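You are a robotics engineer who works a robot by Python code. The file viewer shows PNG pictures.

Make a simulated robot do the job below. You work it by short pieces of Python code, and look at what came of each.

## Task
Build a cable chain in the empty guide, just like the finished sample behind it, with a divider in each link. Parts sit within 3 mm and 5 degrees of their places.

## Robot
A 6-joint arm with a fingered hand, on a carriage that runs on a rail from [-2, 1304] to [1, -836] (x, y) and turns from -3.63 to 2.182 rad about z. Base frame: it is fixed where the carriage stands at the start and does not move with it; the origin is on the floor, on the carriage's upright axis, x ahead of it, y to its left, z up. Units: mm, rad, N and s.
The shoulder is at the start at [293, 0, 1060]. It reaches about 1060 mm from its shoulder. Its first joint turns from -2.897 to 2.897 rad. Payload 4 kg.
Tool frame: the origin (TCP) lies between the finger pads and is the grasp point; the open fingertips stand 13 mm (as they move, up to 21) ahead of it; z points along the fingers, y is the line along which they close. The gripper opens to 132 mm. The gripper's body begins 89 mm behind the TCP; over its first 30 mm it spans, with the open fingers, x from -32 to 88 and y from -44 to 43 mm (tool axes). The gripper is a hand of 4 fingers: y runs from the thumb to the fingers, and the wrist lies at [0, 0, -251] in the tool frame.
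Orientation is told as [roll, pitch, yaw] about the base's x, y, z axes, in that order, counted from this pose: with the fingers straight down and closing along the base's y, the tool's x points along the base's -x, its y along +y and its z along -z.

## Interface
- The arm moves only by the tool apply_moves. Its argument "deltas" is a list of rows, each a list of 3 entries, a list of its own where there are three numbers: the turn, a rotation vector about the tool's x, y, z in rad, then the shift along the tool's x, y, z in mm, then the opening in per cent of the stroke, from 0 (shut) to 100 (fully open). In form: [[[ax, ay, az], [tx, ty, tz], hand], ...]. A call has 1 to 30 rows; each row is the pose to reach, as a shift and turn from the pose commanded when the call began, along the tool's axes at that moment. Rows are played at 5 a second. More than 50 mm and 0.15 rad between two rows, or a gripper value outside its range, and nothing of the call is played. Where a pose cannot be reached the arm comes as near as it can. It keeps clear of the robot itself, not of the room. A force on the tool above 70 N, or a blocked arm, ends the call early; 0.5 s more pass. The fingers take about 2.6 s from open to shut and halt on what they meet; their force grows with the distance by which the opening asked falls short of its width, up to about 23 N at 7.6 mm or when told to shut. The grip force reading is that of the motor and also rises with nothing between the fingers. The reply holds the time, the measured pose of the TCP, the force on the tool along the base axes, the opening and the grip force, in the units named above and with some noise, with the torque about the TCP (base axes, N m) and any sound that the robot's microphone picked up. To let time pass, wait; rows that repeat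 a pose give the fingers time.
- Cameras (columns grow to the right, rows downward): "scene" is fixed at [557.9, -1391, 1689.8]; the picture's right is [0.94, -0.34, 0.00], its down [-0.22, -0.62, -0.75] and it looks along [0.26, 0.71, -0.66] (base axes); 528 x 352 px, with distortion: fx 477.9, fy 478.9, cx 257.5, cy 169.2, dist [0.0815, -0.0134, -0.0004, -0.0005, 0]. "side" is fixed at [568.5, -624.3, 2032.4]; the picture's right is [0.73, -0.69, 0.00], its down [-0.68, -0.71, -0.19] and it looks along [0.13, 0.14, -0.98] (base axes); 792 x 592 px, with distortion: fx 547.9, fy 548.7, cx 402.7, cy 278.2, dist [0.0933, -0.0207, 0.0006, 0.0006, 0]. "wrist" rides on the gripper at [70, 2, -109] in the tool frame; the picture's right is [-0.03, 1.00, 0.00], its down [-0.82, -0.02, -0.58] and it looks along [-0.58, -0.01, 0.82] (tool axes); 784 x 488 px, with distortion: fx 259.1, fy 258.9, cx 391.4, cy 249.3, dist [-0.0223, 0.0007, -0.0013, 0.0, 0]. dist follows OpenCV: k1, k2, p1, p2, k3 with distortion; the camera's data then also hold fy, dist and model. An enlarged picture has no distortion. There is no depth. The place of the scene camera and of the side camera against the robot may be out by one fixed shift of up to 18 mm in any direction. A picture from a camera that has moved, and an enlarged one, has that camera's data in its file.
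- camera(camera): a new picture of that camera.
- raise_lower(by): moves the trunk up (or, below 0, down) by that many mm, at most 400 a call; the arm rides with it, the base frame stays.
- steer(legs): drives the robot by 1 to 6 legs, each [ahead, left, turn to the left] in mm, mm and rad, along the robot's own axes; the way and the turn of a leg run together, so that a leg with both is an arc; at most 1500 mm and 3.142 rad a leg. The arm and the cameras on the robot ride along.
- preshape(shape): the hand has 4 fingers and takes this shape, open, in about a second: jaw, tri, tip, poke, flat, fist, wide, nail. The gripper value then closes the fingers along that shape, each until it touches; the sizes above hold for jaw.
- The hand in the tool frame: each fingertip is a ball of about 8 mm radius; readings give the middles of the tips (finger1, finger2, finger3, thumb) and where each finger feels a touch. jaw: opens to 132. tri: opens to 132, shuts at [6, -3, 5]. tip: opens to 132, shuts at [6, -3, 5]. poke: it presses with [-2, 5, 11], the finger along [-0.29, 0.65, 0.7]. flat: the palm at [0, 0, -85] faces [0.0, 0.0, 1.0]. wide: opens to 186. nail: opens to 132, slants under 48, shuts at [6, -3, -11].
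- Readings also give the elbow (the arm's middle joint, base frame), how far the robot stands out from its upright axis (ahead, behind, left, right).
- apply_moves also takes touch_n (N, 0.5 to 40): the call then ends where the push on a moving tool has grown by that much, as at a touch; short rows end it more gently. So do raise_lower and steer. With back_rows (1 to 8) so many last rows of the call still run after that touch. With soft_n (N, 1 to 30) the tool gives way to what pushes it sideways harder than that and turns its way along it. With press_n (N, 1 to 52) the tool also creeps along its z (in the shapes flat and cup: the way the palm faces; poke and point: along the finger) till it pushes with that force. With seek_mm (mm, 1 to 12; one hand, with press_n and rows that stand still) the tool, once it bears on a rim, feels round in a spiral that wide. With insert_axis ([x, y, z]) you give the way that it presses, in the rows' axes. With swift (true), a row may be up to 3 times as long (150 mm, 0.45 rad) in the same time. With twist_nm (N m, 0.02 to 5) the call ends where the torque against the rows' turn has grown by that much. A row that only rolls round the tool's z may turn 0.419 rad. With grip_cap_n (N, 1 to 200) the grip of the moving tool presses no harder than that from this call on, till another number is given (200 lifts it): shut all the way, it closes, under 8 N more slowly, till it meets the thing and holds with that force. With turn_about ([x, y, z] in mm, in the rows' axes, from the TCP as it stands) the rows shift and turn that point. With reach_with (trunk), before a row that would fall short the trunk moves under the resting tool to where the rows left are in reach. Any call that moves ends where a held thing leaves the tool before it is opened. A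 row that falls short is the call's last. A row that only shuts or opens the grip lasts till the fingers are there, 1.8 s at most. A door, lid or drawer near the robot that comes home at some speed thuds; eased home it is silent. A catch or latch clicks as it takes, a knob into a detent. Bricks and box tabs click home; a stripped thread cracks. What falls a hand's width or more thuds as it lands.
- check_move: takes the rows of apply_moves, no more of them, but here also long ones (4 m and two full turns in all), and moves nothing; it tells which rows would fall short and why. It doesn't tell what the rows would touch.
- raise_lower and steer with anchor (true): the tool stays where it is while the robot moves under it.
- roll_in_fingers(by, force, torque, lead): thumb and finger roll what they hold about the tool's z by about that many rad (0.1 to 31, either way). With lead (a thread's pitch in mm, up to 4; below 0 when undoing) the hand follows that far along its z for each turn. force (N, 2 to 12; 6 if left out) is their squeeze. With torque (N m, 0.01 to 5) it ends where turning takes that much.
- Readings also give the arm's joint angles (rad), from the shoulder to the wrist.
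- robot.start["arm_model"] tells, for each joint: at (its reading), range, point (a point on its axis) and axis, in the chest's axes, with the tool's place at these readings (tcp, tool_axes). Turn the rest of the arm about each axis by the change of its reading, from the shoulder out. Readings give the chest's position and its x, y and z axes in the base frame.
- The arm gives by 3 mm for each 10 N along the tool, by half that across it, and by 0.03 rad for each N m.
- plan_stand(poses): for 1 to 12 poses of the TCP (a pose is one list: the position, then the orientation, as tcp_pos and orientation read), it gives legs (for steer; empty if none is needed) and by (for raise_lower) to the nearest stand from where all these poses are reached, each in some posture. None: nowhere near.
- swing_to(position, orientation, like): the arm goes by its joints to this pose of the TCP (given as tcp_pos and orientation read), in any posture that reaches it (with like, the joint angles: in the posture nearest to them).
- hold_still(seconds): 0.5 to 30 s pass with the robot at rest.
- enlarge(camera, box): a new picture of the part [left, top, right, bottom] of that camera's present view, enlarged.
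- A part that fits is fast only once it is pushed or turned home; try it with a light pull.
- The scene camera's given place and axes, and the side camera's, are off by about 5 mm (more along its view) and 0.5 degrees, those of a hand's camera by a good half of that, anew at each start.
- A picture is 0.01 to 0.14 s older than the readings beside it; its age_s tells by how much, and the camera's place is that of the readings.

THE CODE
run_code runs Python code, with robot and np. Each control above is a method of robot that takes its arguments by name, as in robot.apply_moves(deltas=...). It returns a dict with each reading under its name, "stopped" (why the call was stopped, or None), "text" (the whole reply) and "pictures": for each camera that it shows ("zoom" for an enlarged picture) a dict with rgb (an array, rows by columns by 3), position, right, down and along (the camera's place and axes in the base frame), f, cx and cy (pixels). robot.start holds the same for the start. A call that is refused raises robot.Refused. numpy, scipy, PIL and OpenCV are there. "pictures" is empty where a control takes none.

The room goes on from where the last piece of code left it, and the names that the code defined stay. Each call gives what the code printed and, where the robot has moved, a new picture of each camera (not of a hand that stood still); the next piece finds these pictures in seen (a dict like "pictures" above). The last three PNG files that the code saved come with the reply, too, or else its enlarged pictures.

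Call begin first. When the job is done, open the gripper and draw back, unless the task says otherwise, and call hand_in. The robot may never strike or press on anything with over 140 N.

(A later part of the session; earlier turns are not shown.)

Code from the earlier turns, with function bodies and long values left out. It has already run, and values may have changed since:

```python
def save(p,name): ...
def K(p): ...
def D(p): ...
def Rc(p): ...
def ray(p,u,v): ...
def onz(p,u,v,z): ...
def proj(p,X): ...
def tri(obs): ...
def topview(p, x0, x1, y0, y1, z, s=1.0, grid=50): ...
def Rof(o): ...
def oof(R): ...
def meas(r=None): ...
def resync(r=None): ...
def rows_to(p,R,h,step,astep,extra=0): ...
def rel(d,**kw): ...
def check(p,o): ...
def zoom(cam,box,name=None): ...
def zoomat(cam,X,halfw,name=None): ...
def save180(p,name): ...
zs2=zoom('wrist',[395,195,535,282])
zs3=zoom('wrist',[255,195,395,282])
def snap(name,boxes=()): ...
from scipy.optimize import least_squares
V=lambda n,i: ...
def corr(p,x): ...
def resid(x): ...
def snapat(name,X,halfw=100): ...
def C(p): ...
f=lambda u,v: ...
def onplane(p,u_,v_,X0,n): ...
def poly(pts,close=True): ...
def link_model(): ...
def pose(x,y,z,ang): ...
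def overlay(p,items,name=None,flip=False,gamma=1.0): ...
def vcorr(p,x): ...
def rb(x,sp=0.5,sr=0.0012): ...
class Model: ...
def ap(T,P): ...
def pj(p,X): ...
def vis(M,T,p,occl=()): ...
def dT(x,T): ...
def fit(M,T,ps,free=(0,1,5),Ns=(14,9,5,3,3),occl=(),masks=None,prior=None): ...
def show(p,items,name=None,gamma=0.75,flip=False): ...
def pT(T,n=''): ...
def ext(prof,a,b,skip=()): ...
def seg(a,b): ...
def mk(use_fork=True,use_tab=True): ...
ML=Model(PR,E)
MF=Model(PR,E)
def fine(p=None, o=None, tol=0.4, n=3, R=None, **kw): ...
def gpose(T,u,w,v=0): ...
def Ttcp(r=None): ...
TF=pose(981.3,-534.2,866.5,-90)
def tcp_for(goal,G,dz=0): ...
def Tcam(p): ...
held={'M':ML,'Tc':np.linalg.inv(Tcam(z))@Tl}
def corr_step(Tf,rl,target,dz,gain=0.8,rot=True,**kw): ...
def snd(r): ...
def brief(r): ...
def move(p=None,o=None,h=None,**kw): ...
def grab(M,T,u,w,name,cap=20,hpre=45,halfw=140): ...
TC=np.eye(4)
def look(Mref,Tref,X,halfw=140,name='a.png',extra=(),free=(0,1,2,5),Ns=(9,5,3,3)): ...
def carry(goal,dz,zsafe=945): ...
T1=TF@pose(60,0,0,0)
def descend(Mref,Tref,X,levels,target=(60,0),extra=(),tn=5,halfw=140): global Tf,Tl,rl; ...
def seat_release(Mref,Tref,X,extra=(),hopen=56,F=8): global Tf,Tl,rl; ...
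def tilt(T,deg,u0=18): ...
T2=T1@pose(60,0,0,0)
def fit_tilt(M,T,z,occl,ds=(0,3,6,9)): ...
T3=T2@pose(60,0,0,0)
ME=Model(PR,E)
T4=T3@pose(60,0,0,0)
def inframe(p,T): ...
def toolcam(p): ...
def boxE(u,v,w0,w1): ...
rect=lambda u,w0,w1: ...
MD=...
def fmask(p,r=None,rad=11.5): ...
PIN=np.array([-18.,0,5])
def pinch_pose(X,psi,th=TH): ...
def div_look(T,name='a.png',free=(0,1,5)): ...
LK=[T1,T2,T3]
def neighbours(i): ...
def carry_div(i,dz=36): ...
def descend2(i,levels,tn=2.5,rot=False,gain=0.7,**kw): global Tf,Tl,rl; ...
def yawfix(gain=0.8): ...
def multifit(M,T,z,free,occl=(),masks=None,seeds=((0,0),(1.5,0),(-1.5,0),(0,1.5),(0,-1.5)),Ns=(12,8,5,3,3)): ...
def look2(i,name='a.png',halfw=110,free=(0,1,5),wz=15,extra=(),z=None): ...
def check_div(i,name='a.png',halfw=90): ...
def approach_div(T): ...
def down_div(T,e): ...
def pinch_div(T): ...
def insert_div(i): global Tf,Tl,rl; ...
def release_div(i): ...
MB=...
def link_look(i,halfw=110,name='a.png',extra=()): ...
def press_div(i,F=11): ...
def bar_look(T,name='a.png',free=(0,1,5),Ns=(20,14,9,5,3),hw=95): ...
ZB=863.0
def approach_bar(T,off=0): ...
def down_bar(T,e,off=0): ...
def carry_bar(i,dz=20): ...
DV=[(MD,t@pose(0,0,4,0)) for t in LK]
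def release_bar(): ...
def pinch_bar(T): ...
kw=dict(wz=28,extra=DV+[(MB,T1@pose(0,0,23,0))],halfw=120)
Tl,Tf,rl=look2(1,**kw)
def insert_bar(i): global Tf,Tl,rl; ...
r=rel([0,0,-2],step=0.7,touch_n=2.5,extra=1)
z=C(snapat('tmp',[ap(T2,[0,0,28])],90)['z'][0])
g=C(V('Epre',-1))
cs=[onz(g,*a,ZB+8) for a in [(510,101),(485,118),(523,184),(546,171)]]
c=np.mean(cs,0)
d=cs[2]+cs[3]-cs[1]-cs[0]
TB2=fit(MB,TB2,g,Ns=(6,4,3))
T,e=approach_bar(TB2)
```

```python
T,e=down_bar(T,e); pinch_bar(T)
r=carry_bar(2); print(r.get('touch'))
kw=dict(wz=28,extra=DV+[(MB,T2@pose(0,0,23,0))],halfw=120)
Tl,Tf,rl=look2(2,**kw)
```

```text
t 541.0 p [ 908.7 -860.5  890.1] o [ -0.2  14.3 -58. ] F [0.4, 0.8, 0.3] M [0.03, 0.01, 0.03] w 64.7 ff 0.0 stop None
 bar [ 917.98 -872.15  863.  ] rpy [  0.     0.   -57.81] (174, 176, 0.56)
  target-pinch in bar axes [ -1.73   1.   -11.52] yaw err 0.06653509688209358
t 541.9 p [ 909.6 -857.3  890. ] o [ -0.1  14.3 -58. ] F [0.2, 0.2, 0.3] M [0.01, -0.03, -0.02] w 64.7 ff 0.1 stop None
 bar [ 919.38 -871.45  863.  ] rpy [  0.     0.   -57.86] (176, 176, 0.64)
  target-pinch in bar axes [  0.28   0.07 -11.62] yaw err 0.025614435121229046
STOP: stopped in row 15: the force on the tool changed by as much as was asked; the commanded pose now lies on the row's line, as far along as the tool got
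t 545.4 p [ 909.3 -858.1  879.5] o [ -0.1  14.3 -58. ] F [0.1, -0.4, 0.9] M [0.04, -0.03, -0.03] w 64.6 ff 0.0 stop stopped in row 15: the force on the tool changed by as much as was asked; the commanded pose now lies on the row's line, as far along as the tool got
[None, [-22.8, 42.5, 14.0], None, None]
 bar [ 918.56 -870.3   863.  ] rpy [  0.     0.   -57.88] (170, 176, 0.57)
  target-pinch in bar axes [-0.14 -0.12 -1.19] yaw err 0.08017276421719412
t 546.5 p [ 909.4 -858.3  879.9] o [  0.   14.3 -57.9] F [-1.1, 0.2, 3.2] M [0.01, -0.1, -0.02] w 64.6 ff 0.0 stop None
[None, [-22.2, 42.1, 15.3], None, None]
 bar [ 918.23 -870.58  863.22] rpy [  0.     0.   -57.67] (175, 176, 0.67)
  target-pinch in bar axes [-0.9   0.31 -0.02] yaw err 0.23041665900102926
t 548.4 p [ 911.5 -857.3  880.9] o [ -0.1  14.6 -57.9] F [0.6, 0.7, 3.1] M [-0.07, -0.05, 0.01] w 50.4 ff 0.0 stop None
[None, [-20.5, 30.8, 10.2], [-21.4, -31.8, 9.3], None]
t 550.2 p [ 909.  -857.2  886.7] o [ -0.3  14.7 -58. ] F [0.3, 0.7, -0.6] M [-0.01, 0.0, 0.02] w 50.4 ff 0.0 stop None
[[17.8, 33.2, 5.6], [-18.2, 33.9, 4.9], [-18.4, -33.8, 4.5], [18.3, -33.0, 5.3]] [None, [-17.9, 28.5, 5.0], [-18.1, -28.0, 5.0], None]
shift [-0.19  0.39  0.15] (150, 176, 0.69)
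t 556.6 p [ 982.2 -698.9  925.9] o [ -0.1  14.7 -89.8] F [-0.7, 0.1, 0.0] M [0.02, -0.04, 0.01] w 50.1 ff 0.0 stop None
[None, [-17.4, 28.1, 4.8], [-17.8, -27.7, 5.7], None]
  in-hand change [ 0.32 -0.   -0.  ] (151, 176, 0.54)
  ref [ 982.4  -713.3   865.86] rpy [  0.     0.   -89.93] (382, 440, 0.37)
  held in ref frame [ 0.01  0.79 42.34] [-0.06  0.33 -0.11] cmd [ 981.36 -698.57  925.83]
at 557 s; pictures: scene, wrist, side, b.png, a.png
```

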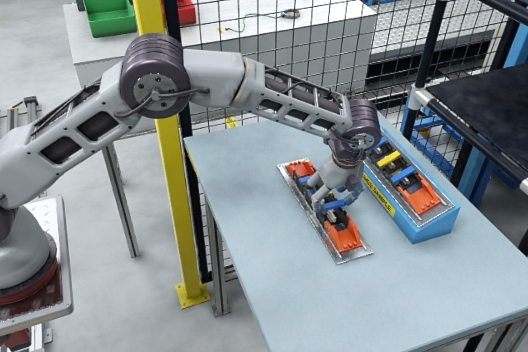

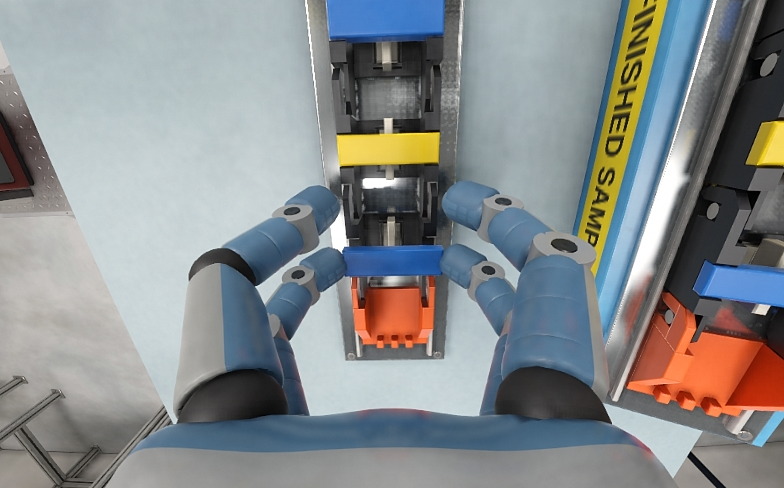

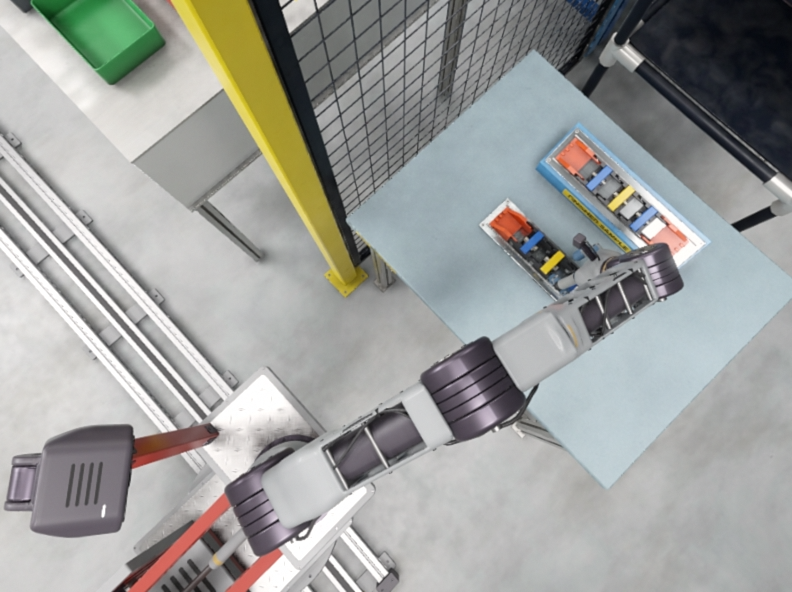

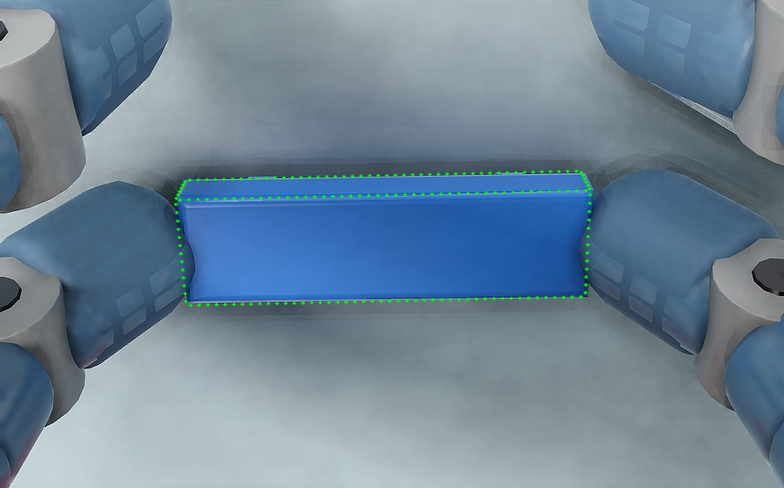

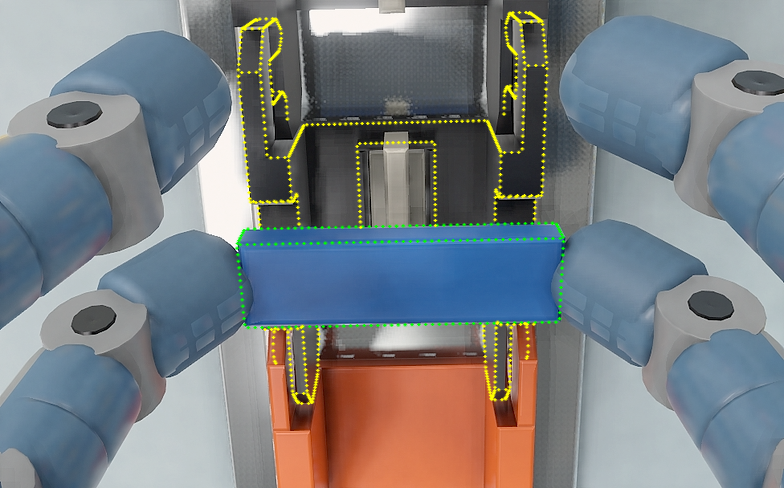

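```python
sounds=[]
_ap=robot.apply_moves
def ap_logged(**k):
    r=_ap(**k)
    for l in r['text'].split('\n'):
        if l.startswith('heard'): sounds.append((r['clock'],l))
    return r
robot.apply_moves=ap_logged
print(insert_bar(2))
for k in range(4):
    if sounds: break
    r=rel([0,0,-1],extra=2); print(r.get('touch'))
    if r['mean force'][2]>5: break
print(sounds)
```

```text
t 558.2 p [ 982.  -700.4  920.2] o [ -0.1  14.7 -89.8] F [0.2, 0.9, 0.3] M [0.0, 0.0, 0.0] w 49.9 ff 0.0 stop None
  touch [None, [-17.5, 27.5, 4.5], [-18.1, -27.7, 5.6], None]
  in-hand change [-0.03  0.01  0.  ] (151, 176, 0.57)
  ref [ 983.12 -714.54  866.75] rpy [  0.     0.   -89.97] (388, 475, 0.42)
  held in ref frame [ 0.86  0.44 36.44] [-0.09  0.34 -0.1 ] cmd [ 981.1  -698.93  919.64]
t 559.2 p [ 979.2 -698.8  916.1] o [ -0.1  14.7 -89.8] F [0.4, 0.1, 0.5] M [-0.03, -0.01, -0.03] w 49.9 ff 0.1 stop None
  touch [None, [-17.9, 28.0, 4.2], [-18.7, -28.4, 5.6], None]
  in-hand change [-0.23  0.08  0.03] (150, 176, 0.44)
  ref [ 981.72 -713.07  867.35] rpy [  0.   0. -90.] (391, 471, 0.39)
  held in ref frame [ 0.32 -0.58 32.89] [ 0.01  0.37 -0.16] cmd [ 980.51 -698.49  916.58]
t 560.6 p [ 980.3 -698.2  912.5] o [ -0.1  14.7 -89.8] F [-0.1, 0.2, 0.2] M [0.02, -0.01, -0.03] w 49.6 ff 0.0 stop None
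  touch [None, [-17.9, 28.0, 4.4], [-17.9, -28.7, 5.3], None]
  in-hand change [-0.07 -0.06 -0.02] (151, 176, 0.65)
  ref [ 981.64 -713.25  866.97] rpy [  0.     0.   -90.11] (394, 481, 0.36)
  held in ref frame [-0.03 -0.5  28.16] [-0.11  0.3   0.06] cmd [ 980.65 -698.33  911.85]
t 562.2 p [ 980.9 -698.2  905.7] o [ -0.1  14.6 -89.8] F [1.2, -0.2, 2.6] M [-0.05, 0.0, 0.03] w 49.5 ff 0.1 stop None
  touch [None, [-18.0, 28.4, 5.4], [-18.2, -28.2, 5.6], None]
  in-hand change [-0.14  0.18  0.07] (135, 176, 0.76)
  ref [ 980.33 -713.16  866.94] rpy [  0.     0.   -90.07] (403, 502, 0.37)
  held in ref frame [ 0.17 -0.57 21.84] [-0.16  0.25 -0.06] cmd [ 980.85 -698.34  904.69]
True
t 562.9 p [ 981.  -698.4  905.6] o [ -0.1  14.5 -89.8] F [0.0, -0.1, 5.1] M [-0.05, 0.01, 0.01] w 49.6 ff 0.0 stop None
  SOUND: ['heard: snap']
[None, [-18.3, 28.2, 4.9], [-18.0, -27.8, 5.0], None]
[(562.9, 'heard: snap')]
at 563 s; pictures: scene, wrist, side, a.png
```

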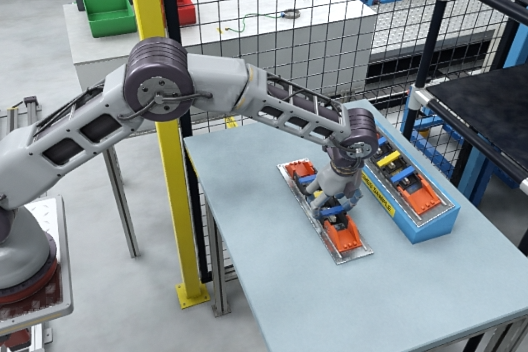

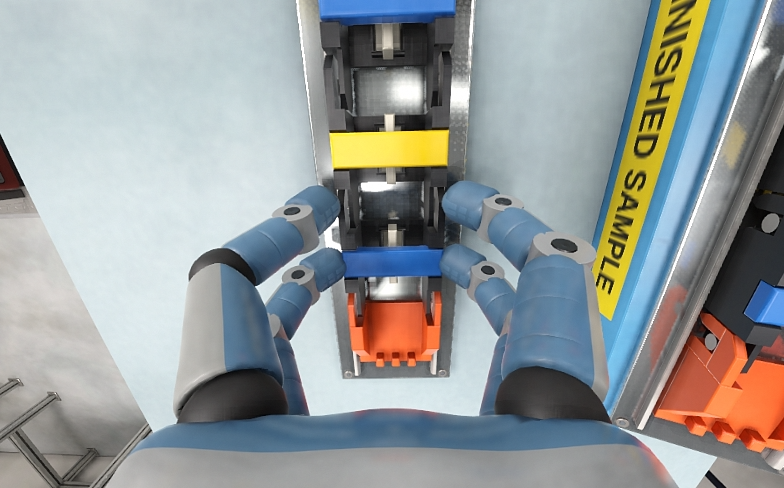

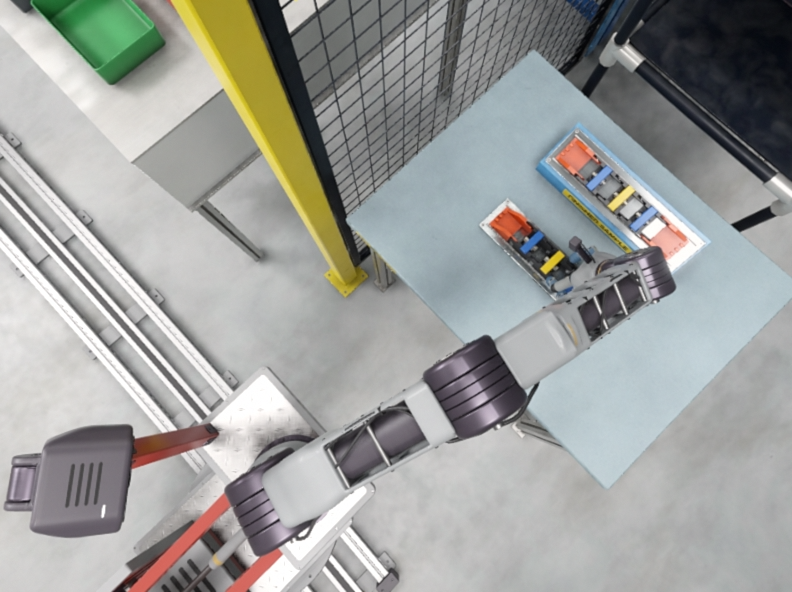

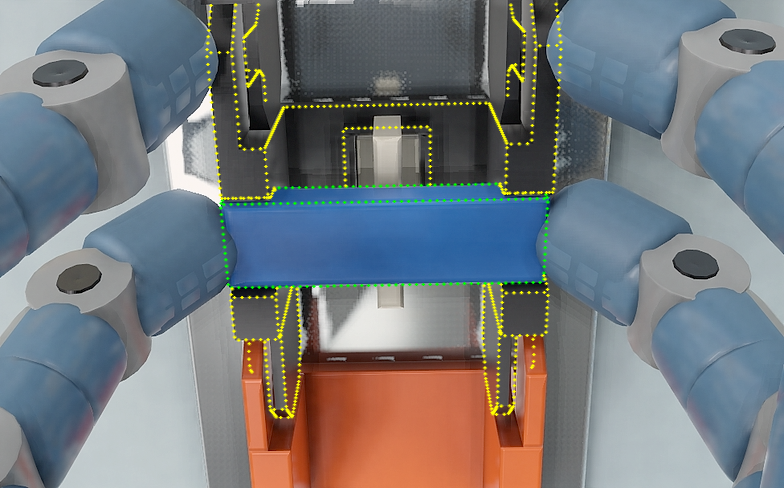

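```python
rel([0,0,1],extra=1,quiet=True); release_bar()
BARS=[(MB,t@pose(0,0,23,0)) for t in LK]
def press_bar(i,F=9):
    p,R=pinch_pose(ap(LK[i],[0,0,56]),-90,20)
    move([p[0],p[1],945],R=R,step=15,h=15,quiet=True); move(p,R=R,step=5,extra=1,quiet=True)
    Tf,q=link_look(i,extra=BARS); rel(Tf[:3,:3]@np.array([-0.7*q[0],-0.7*q[1],46-q[2]]),step=2,extra=1,quiet=True)
    Tf,q=link_look(i,extra=BARS); assert abs(q[0])<2.5 and abs(q[1])<2.5
    n=len(sounds)
    r=rel(Tf[:3,:3]@np.array([-0.5*q[0],-0.5*q[1],-9]),step=0.8,touch_n=2.5); print(r.get('touch'))
    for k in range(7):
        r=rel([0,0,-1.2],extra=2)
        if r['mean force'][2]>F: break
    print(r.get('touch'),sounds[n:])
    rel([0,0,12],step=2,quiet=True); rel([0,0,20],step=8,extra=1,quiet=True)
press_bar(0)
```

```text
t 565.1 p [ 981.7 -697.7  903.6] o [ -0.1  14.7 -89.8] F [0.4, -0.2, -0.7] M [0.01, 0.01, 0.02] w 63.5 ff 0.0 stop None
None
  pinch pt in link [-0.01  0.68 55.42] (186, 619, 0.3)
  pinch pt in link [-0.31 -0.58 46.18] (211, 569, 0.33)
STOP: stopped in row 9: the force on the tool changed by as much as was asked; the commanded pose now lies on the row's line, as far along as the tool got
t 574.2 p [ 979.4 -580.   919.4] o [  0.2  19.8 -89.8] F [0.2, -0.5, 0.2] M [-0.02, -0.01, 0.01] w 19.8 ff 0.1 stop stopped in row 9: the force on the tool changed by as much as was asked; the commanded pose now lies on the row's line, as far along as the tool got
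[None, [-23.1, 16.5, 13.6], None, None]
t 574.9 p [ 979.4 -580.1  919.3] o [  0.2  19.8 -89.8] F [-0.2, 0.7, 2.4] M [-0.05, -0.03, 0.01] w 19.8 ff 0.0 stop None
t 575.6 p [ 979.2 -580.4  919.7] o [  0.1  19.7 -89.7] F [-1.7, -0.4, 6.4] M [-0.04, 0.01, 0.0] w 19.5 ff 0.0 stop None
  SOUND: ['heard: snap']
t 576.7 p [ 979.6 -580.4  919.2] o [  0.1  19.7 -89.9] F [-1.1, 1.7, 7.5] M [-0.11, 0.09, -0.06] w 20.8 ff 0.0 stop None
t 577.4 p [ 980.3 -579.6  918.8] o [  0.1  19.6 -89.9] F [-1.5, 2.2, 8.8] M [-0.15, 0.1, -0.07] w 20.1 ff 0.2 stop None
t 578.1 p [ 980.6 -579.7  919. ] o [  0.4  19.5 -89.8] F [-1.4, 0.8, 13.7] M [-0.19, 0.03, -0.02] w 19.6 ff 0.0 stop None
[None, [-23.0, 15.8, 14.6], [-22.3, -16.7, 13.9], None] [(575.6, 'heard: snap')]
at 581 s; pictures: scene, wrist, side, a.png
```

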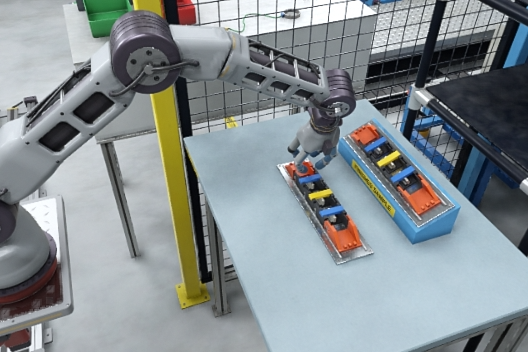

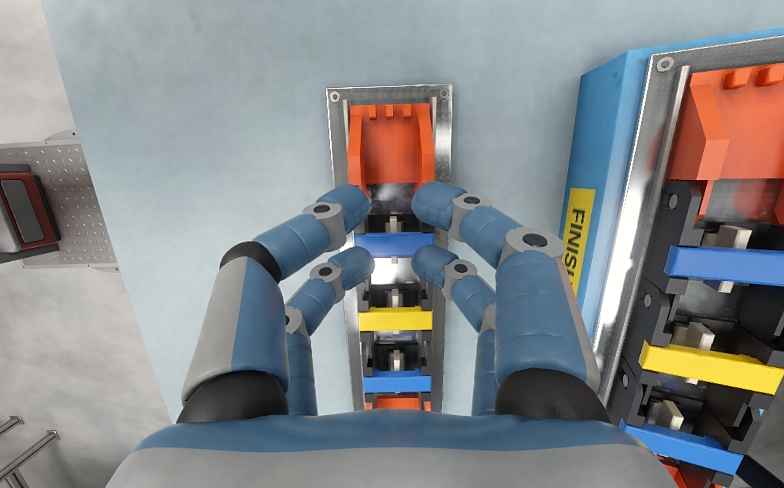

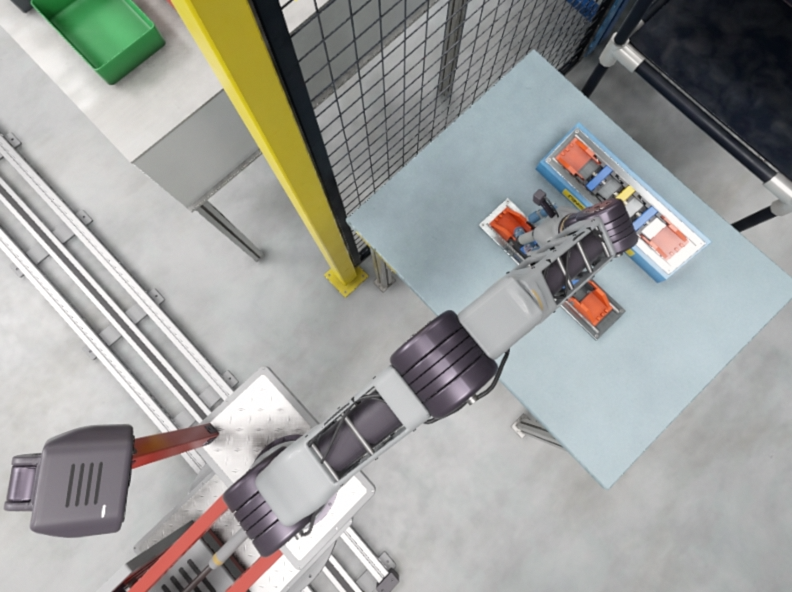

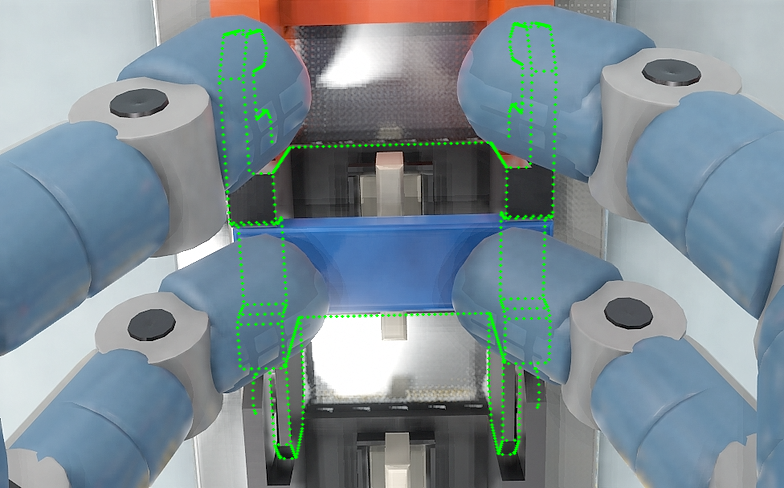

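```python
press_bar(1); press_bar(2)
p,R=pinch_pose(ap(T4,[-9,0,56]),-90,20)
move([p[0],p[1],945],R=R,step=15,h=25,quiet=True); move(p,R=R,step=5,extra=1,quiet=True)
def end_look():
    z=C(snapat('tmp',[ap(T4,[0,0,15])],110)['z'][0]); Tf=multifit(ME,T4,z,free=(0,1,2,5),occl=[(ML,T3)],masks=[fmask(z)]); Tt=Tcam(z)@np.linalg.inv(TC)
    show(z,[(ME,Tf)],'a.png'); q=ap(np.linalg.inv(Tf),ap(Tt,PIN)); print(q,fit.q); return Tf,q
Tf,q=end_look(); rel(Tf[:3,:3]@np.array([-0.7*(q[0]+9),-0.7*q[1],46-q[2]]),step=2,extra=1,quiet=True); Tf,q=end_look()
assert abs(q[0]+9)<3 and abs(q[1])<2
n=len(sounds); r=rel([0,0,-9],step=0.8,touch_n=2.5)
for k in range(6):
    r=rel([0,0,-1.2],extra=2)
    if r['mean force'][2]>9: break
print(r.get('touch'),sounds)
rel([0,0,12],step=2,quiet=True); rel([0,0,30],step=8,extra=1,quiet=True)
```

```text
pinch pt in link [-0.22  1.3  54.43] (214, 541, 0.47)
  pinch pt in link [-0.62  0.3  47.2 ] (208, 591, 0.36)
STOP: stopped in row 11: the force on the tool changed by as much as was asked; the commanded pose now lies on the row's line, as far along as the tool got
t 586.9 p [ 981.8 -639.5  920.5] o [ -0.2  19.9 -90.1] F [-0.7, -0.1, 0.0] M [0.0, 0.04, -0.02] w 20.7 ff 0.1 stop stopped in row 11: the force on the tool changed by as much as was asked; the commanded pose now lies on the row's line, as far along as the tool got
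[None, [-22.8, 17.5, 14.6], None, None]
t 587.7 p [ 982.3 -639.6  920.5] o [ -0.1  19.9 -90. ] F [0.6, -0.3, 2.4] M [-0.09, -0.05, 0.05] w 19.9 ff 0.1 stop None
t 588.5 p [ 982.2 -639.7  920.5] o [ -0.2  19.9 -90. ] F [-0.5, 0.3, 4.6] M [-0.11, 0.04, 0.02] w 20.1 ff 0.0 stop None
t 589.6 p [ 982.2 -638.3  919.4] o [  0.  20. -90.] F [0.2, -1.3, 7.8] M [-0.17, 0.06, -0.01] w 20.4 ff 0.1 stop None
t 590.3 p [ 982.2 -638.4  919.5] o [  0.  20. -90.] F [-1.2, 0.3, 8.6] M [-0.15, 0.0, -0.02] w 20.4 ff 0.0 stop None
t 591.2 p [ 980.9 -638.5  919.7] o [  0.1  20.1 -89.9] F [-1.3, 0.4, 12.6] M [-0.22, 0.02, -0.01] w 19.8 ff 0.1 stop None
[None, [-23.0, 16.6, 13.7], [-23.1, -15.9, 13.8], None] []
  pinch pt in link [-0.6   0.   55.64] (214, 537, 0.35)
  pinch pt in link [ 0.26 -0.11 44.54] (227, 555, 0.36)
STOP: stopped in row 7: the force on the tool changed by as much as was asked; the commanded pose now lies on the row's line, as far along as the tool got
t 599.3 p [ 982.4 -699.8  919.7] o [  0.   20.3 -89.9] F [-0.8, 0.7, 0.7] M [-0.01, 0.02, -0.01] w 20.3 ff 0.1 stop stopped in row 7: the force on the tool changed by as much as was asked; the commanded pose now lies on the row's line, as far along as the tool got
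None
t 599.9 p [ 982.5 -699.8  920. ] o [  0.   20.3 -89.9] F [-0.7, -0.3, 0.5] M [-0.01, 0.0, 0.0] w 20.3 ff 0.2 stop None
t 600.6 p [ 982.7 -699.8  919.6] o [  0.1  20.2 -89.8] F [0.1, 0.7, 4.5] M [-0.06, -0.03, -0.03] w 20.3 ff 0.1 stop None
t 601.3 p [ 982.9 -699.8  919.5] o [  0.1  20.2 -89.9] F [-0.4, 1.0, 6.1] M [-0.13, 0.01, 0.01] w 20.3 ff 0.0 stop None
t 602.3 p [ 982.2 -699.9  919.4] o [  0.   20.2 -89.8] F [0.0, 0.7, 7.9] M [-0.13, -0.01, 0.04] w 20.3 ff 0.2 stop None
t 603.0 p [ 982.6 -699.9  919.3] o [  0.   20.2 -89.9] F [0.6, 1.3, 10.2] M [-0.12, 0.03, 0.0] w 20.3 ff 0.1 stop None
[None, [-22.7, 17.1, 14.5], [-23.2, -16.9, 14.2], None] []
[-9.01 -1.74 54.45] (242, 446, 0.21)
[-8.93 -1.29 46.52] (244, 422, 0.18)
STOP: stopped in row 12: the force on the tool changed by as much as was asked; the commanded pose now lies on the row's line, as far along as the tool got
t 612.3 p [ 982.2 -748.4  919.3] o [ -0.1  19.6 -90.1] F [-0.2, 0.2, 0.5] M [-0.04, -0.04, 0.02] w 33.6 ff 0.1 stop stopped in row 12: the force on the tool changed by as much as was asked; the commanded pose now lies on the row's line, as far along as the tool got
t 612.9 p [ 982.2 -748.4  919.4] o [ -0.1  19.6 -90.1] F [0.1, -0.2, 1.8] M [-0.04, -0.03, -0.01] w 33.5 ff 0.1 stop None
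t 614.0 p [ 982.5 -748.5  918.9] o [  0.1  19.7 -90.1] F [-1.3, 1.3, 5.1] M [-0.09, -0.05, -0.02] w 33.8 ff 0.0 stop None
t 614.9 p [ 982.5 -748.6  919.2] o [  0.   19.5 -90.1] F [-0.6, -0.2, 6.6] M [-0.11, 0.0, 0.01] w 33.0 ff 0.2 stop None
t 615.8 p [ 982.6 -748.7  919.1] o [ -0.1  19.5 -90.1] F [-0.8, 0.0, 10.2] M [-0.17, 0.04, 0.0] w 32.9 ff 0.1 stop None
[None, [-23.2, 22.9, 14.5], [-23.2, -23.2, 13.8], None] [(562.9, 'heard: snap'), (575.6, 'heard: snap')]
at 619 s; pictures: scene, wrist, side, a.png
```

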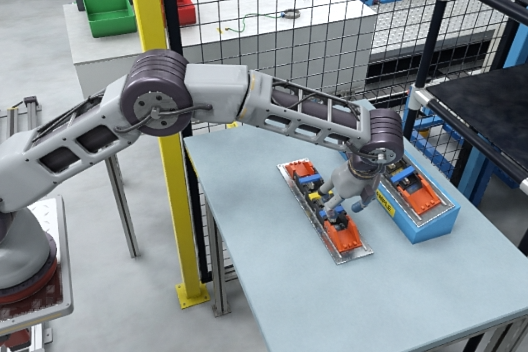

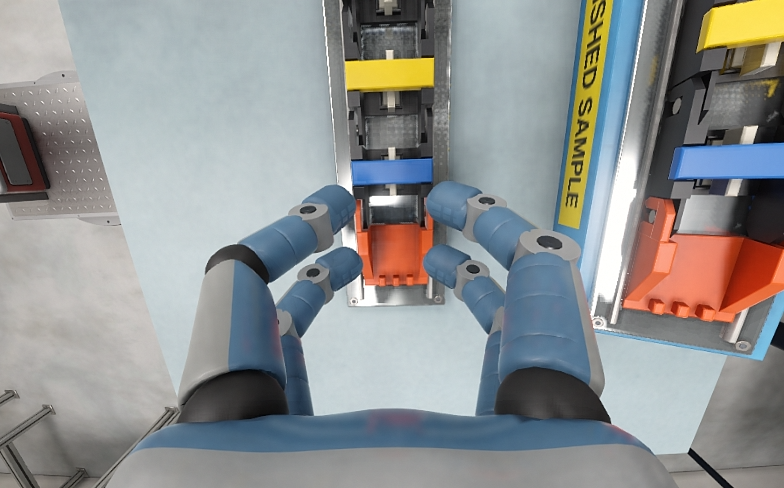

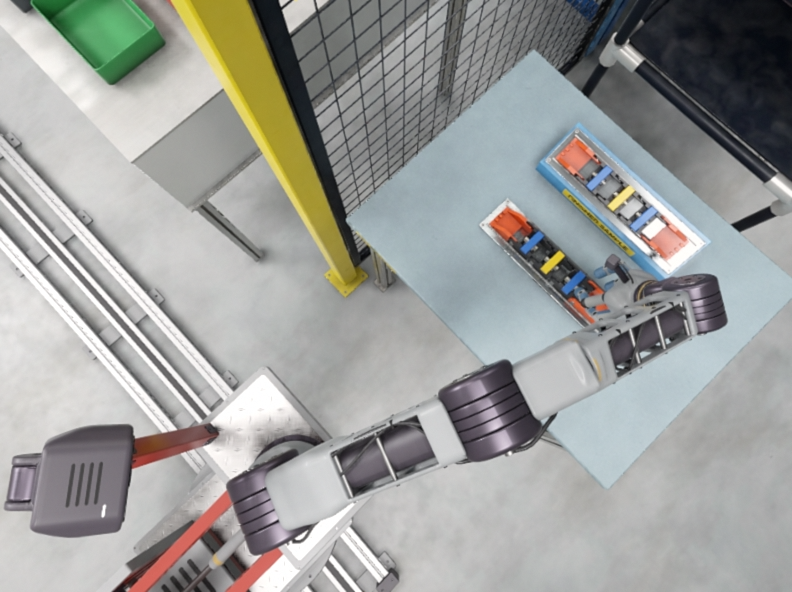

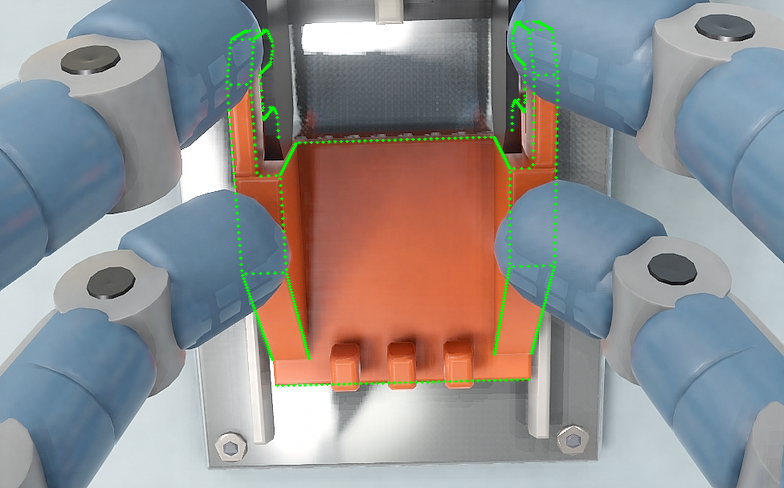

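```python
move([960,-720,985],[0,0,-60],h=100,quiet=True); move([945,-654,985],[0,-28,0],step=15,extra=2)
CH=[TF,T1,T2,T3,T4]
vw=snapat('final_side',[ap(t,[0,0,15]) for t in CH],75)
allparts=[(MF,TF),(ML,T1),(ML,T2),(ML,T3),(ME,T4)]+DV+BARS
names_=['fixed','link1','link2','link3','end','div1','div2','div3','bar1','bar2','bar3']; zi=[0,1,2,3,4,1,2,3,1,2,3]
res={}
for k,(M,T) in enumerate(allparts):
    z=C(vw['z'][zi[k]]); oc=[x for j,x in enumerate(allparts) if j!=k and np.linalg.norm(x[1][:2,3]-T[:2,3])<70]
    if k<5: Tm=multifit(M,T,z,free=(0,1,2,5) if k==0 else range(6),occl=oc,masks=[fmask(z)])
    else:
        L=res[names_[zi[k]]]; T0=L@np.linalg.inv(allparts[zi[k]][1])@T
        Tm=fit(M,T0,z,free=(1,2) if k<8 else (0,1,2,5),occl=oc,masks=[fmask(z)],Ns=(9,5,3))
    res[names_[k]]=Tm; pT(np.linalg.inv(res['fixed'])@Tm,names_[k])
zA=C(zoom('wrist',[150,60,640,300])); save180(zA,'a.png')
show(C(vw['z'][2]),[(ML,res['link2']),(MD,res['div2']),(MB,res['bar2'])],'b.png',flip=True);
```

```text
t 623.0 p [ 946.3 -657.4  984.4] o [  0.2 -28.2  -0.2] F [0.1, 0.6, -0.5] M [0.03, -0.01, -0.01] w 131.9 ff 0.1 stop None
fixed [0. 0. 0.] rpy [ 0.  0. -0.] (316, 394, 0.4)
link1 [60.03  0.5   0.14] rpy [-0.11 -0.04  0.19] (534, 574, 0.42)
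link2 [119.79   0.55   0.06] rpy [-0.08  0.05  0.08] (520, 568, 0.38)
link3 [179.83   0.29   0.06] rpy [-0.01  0.07  0.16] (497, 552, 0.5)
end [239.69   0.82   0.18] rpy [-0.14 -0.06  0.08] (444, 463, 0.27)
div1 [59.69  0.51  4.14] rpy [-0.11 -0.04  0.19] (64, 65, 0.41)
div2 [120.05   0.55   4.44] rpy [-0.08  0.05  0.08] (58, 60, 0.21)
div3 [179.78   0.29   4.23] rpy [-0.01  0.07  0.16] (71, 73, 0.37)
bar1 [59.85  0.76 22.83] rpy [-0.11 -0.04  0.29] (173, 173, 0.81)
bar2 [119.77   0.41  23.16] rpy [-0.08  0.05  0.08] (147, 147, 0.44)
bar3 [179.94   0.43  22.78] rpy [-0.01  0.07  0.04] (175, 175, 0.72)
at 623 s; pictures: scene, wrist, side, a.png, b.png
```

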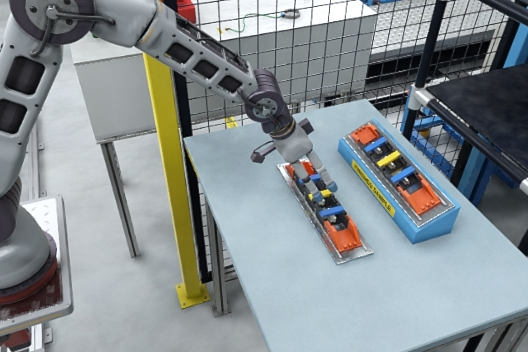

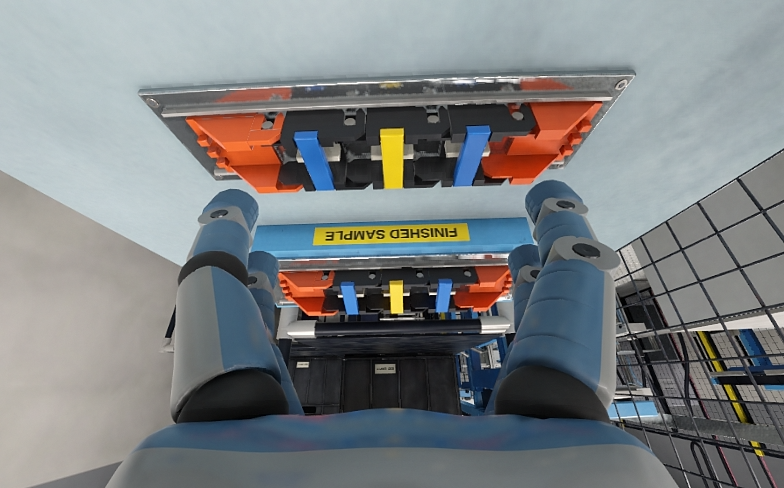

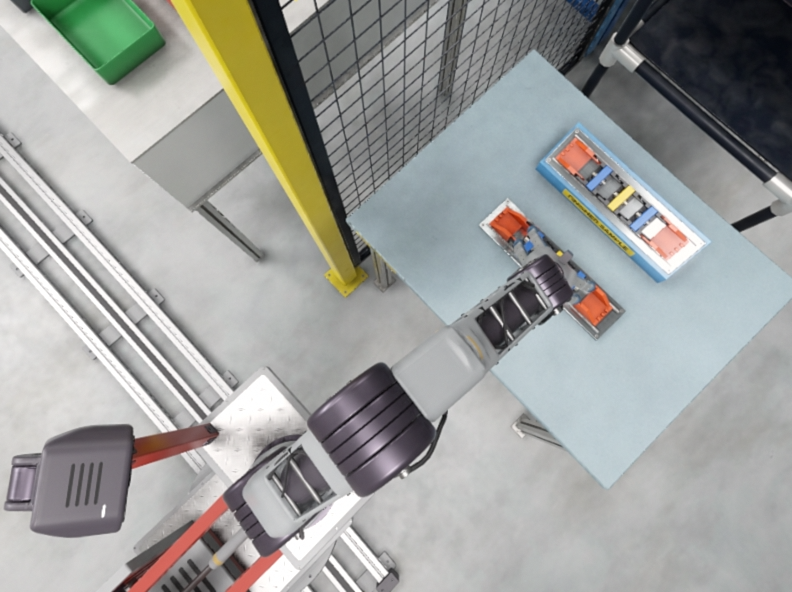

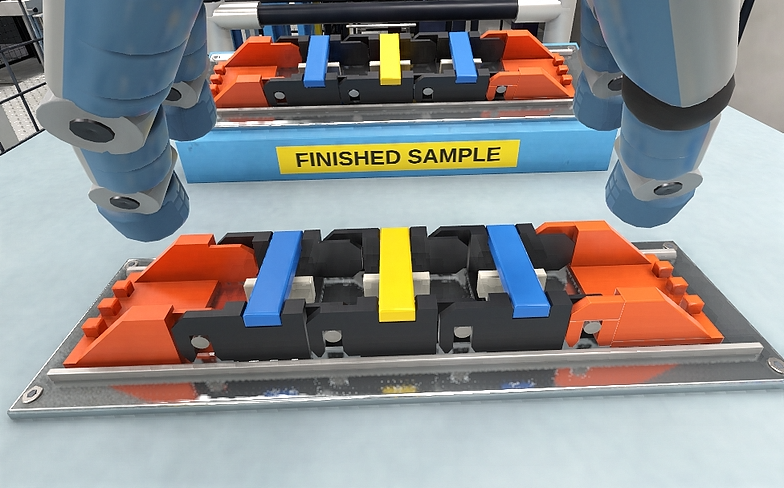

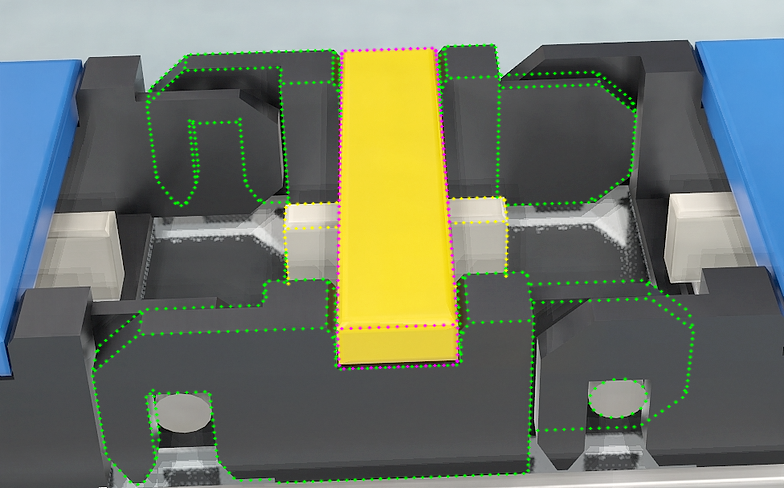

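```python
for zz,uv,nm in [(C(zs2),[(324,51),(426,50),(283,388),(398,388)],'a.png'),(C(zs3),[(294,35),(393,33),(330,367),(444,364)],'b.png')]:
    def wd(zt):
        c=[onz(zz,*f(*a),zt) for a in uv]; return np.linalg.norm(c[0]+c[1]-c[2]-c[3])/2,np.mean(c,0)
    zt=min(np.arange(920,990,0.5),key=lambda t:abs(wd(t)[0]-55.5)); c=wd(zt)[1]
    Ts=pose(c[0],c[1],zt-31,-90); Db=(MD,Ts@pose(0,0,4,0)); Bb=(MB,Ts@pose(0,0,23,0))
    Ts=multifit(ML,Ts,zz,free=(0,1,2,5),occl=[Db,Bb],Ns=(20,12,8,5,3)); pT(Ts,'sample link')
    Tb=fit(MB,Ts@pose(0,0,23,0),zz,free=(1,2),occl=[(ML,Ts)]); pT(np.linalg.inv(Ts)@Tb,' bar')
    Td=fit(MD,Ts@pose(0,0,4,0),zz,free=(1,2),occl=[(ML,Ts),(MB,Tb)]); pT(np.linalg.inv(Ts)@Td,' div')
    show(zz,[(ML,Ts),(MD,Td),(MB,Tb)],nm,flip=True)
move([880,-660,1060],[0,0,0],h=100,quiet=True); r=move([700,-700,1160],[0,0,0],extra=2)
r=robot.hold_still(seconds=2); brief(r)
zoom('side',[470,115,720,345],'c.png');
```

```text
sample link [1122.48 -607.96  956.96] rpy [  0.     0.   -89.01] (290, 570, 0.96)
 bar [ 0.55 -0.01 25.8 ] rpy [ 0.  0. -0.] (102, 179, 1.07)
 div [-0.02  0.    3.81] rpy [ 0.  0. -0.] (42, 57, 1.13)
sample link [1121.16 -702.39  960.17] rpy [  0.    0.  -90.2] (294, 632, 0.89)
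 bar [ 0.28  0.   23.45] rpy [ 0.  0. -0.] (93, 180, 1.07)
 div [1.   0.   5.78] rpy [ 0.  0. -0.] (46, 69, 1.24)
t 626.6 p [ 697.7 -700.5 1157.4] o [ 0.  -0.2 -0.3] F [-0.8, -0.1, -0.9] M [0.05, 0.02, -0.02] w 131.9 ff 0.0 stop None
t 628.6 p [ 698.  -700.5 1157.3] o [ 0.  -0.2 -0.3] F [-0.6, 0.5, -0.2] M [-0.02, 0.02, 0.03] w 131.9 ff 0.1 stop None
at 629 s; pictures: scene, wrist, side, a.png, b.png, c.png
```

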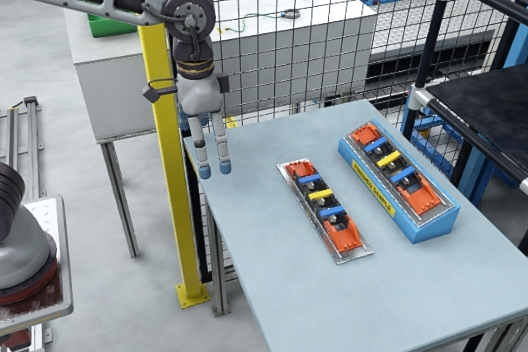

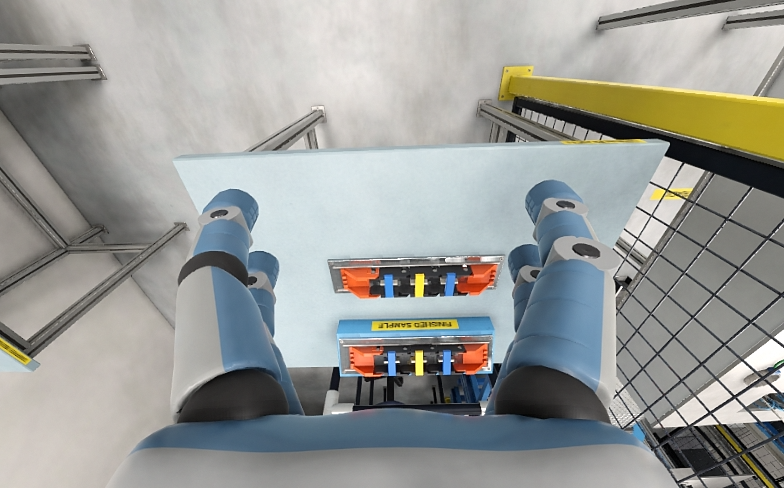

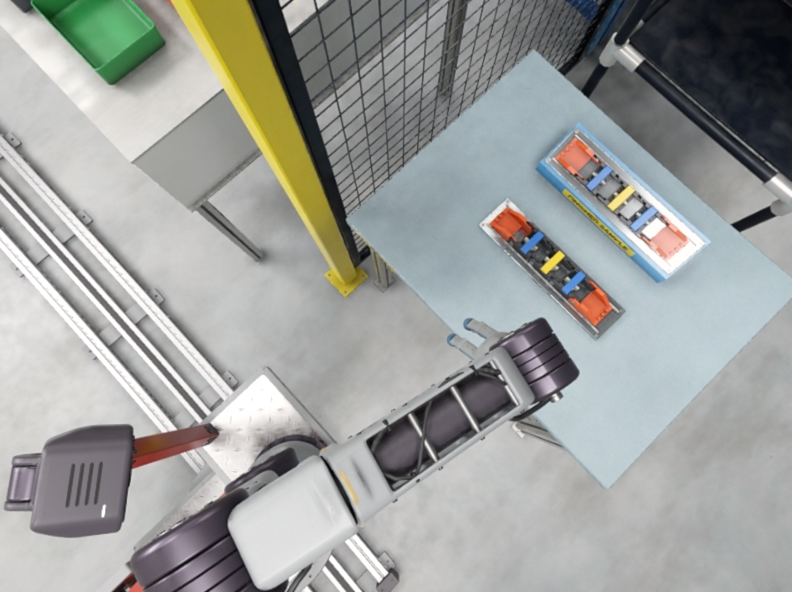

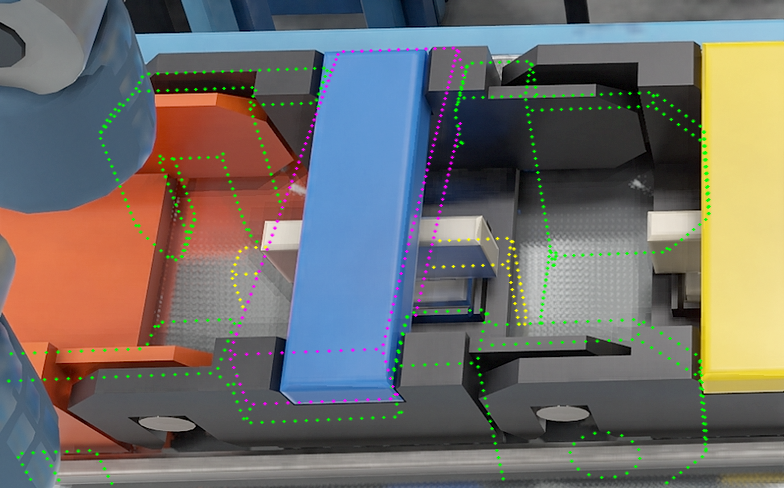

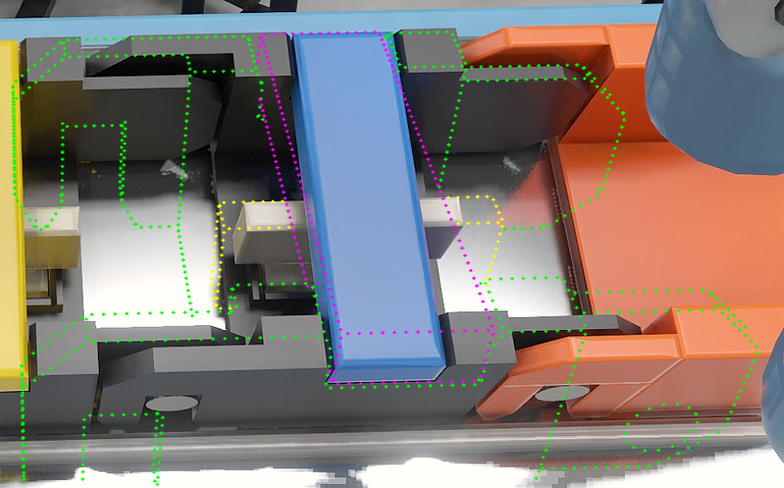

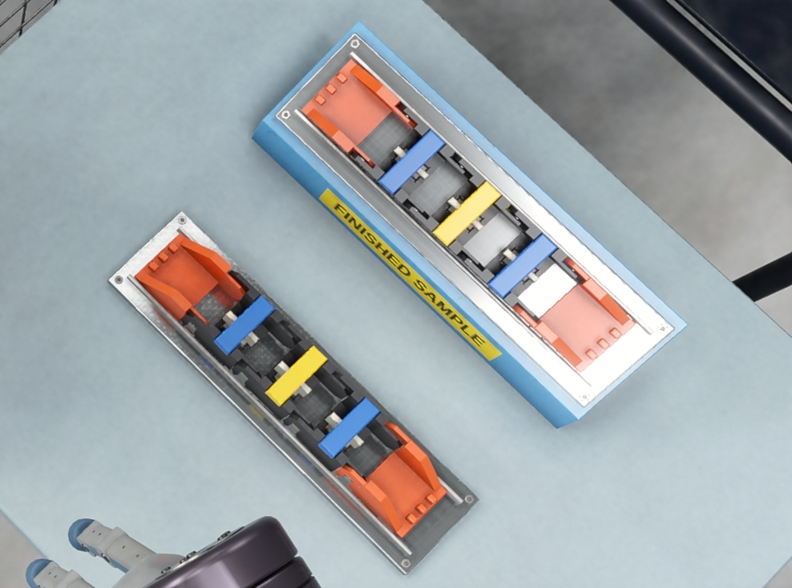

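```python
for zz,uv,nm in [(C(zs2),[(430,48),(488,46),(499,88),(427,90),(400,386),(465,384),(469,334),(404,334),(214,338),(279,337)],'a.png'),(C(zs3),[(399,31),(456,29),(462,70),(406,72),(446,366),(515,363),(505,311),(443,313),(262,316),(322,316)],'b.png')]:
    X=np.array([(9.4,28,31),(18,28,31),(18,20,31),(9.4,20,31),(9.4,-28,31),(18,-28,31),(18,-20,31),(9.4,-20,31),(-18,-20,31),(-9.4,-20,31)],float); q=np.array([f(*a) for a in uv],float)
    T0=pose(1180,-595 if nm=='a.png' else -715,910,-90)
    so=least_squares(lambda x:(pj(zz,ap(dT(x,T0),X))-q).ravel(),np.zeros(6),x_scale=[1,1,1,.02,.02,.02]); Ts=dT(so.x,T0)
    Ts=fit(ML,Ts,zz,free=range(6),occl=[(MD,Ts@pose(0,0,4,0)),(MB,Ts@pose(0,0,23,0))],Ns=(9,5,3,3)); pT(Ts,'sample link')
    zl=inframe(zz,Ts); I=np.eye(4)
    Tb=fit(MB,pose(0,0,23,0),zl,free=(0,2),occl=[(ML,I)]); pT(Tb,' bar')
    Td=fit(MD,pose(0,0,4,0),zl,free=(0,1),occl=[(ML,I),(MB,Tb)]); pT(Td,' div')
    show(zl,[(ML,I),(MD,Td),(MB,Tb)],nm,flip=True)
```

```text
sample link [1167.78 -595.    931.05] rpy [ 24.93  -0.16 -90.19] (591, 726, 0.66)
 bar [-0.12  0.   22.68] rpy [0. 0. 0.] (181, 181, 0.69)
 div [-0.01  0.07  4.  ] rpy [0. 0. 0.] (107, 107, 0.42)
sample link [1167.77 -714.67  931.08] rpy [ 25.02   0.34 -89.87] (643, 753, 0.53)
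 bar [-0.02  0.   22.68] rpy [0. 0. 0.] (177, 177, 0.52)
 div [-0.02 -0.01  4.  ] rpy [0. 0. 0.] (105, 105, 0.37)
at 629 s; pictures: a.png, b.png
```

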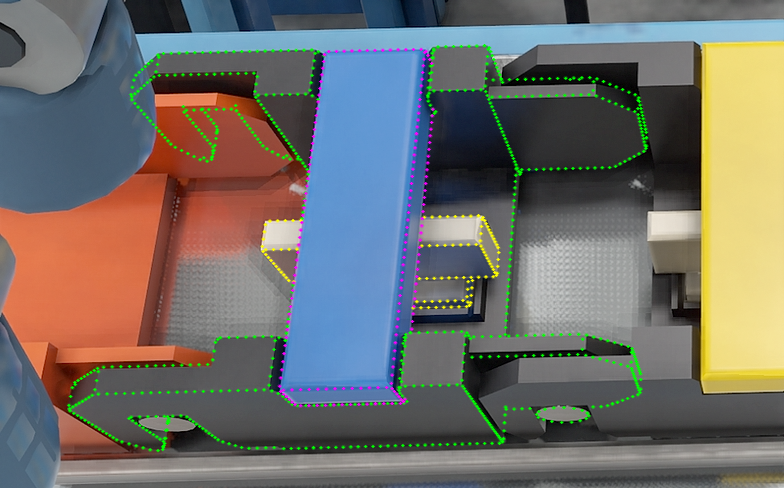

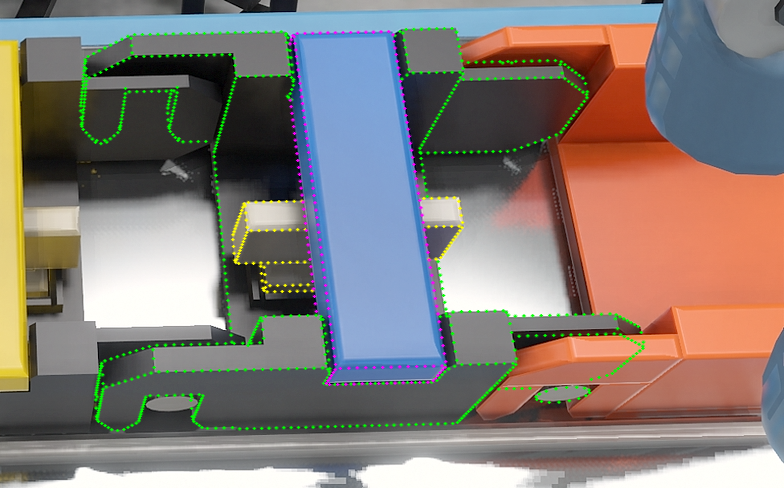

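Request:
hand_in()

```text
Handed in.
```

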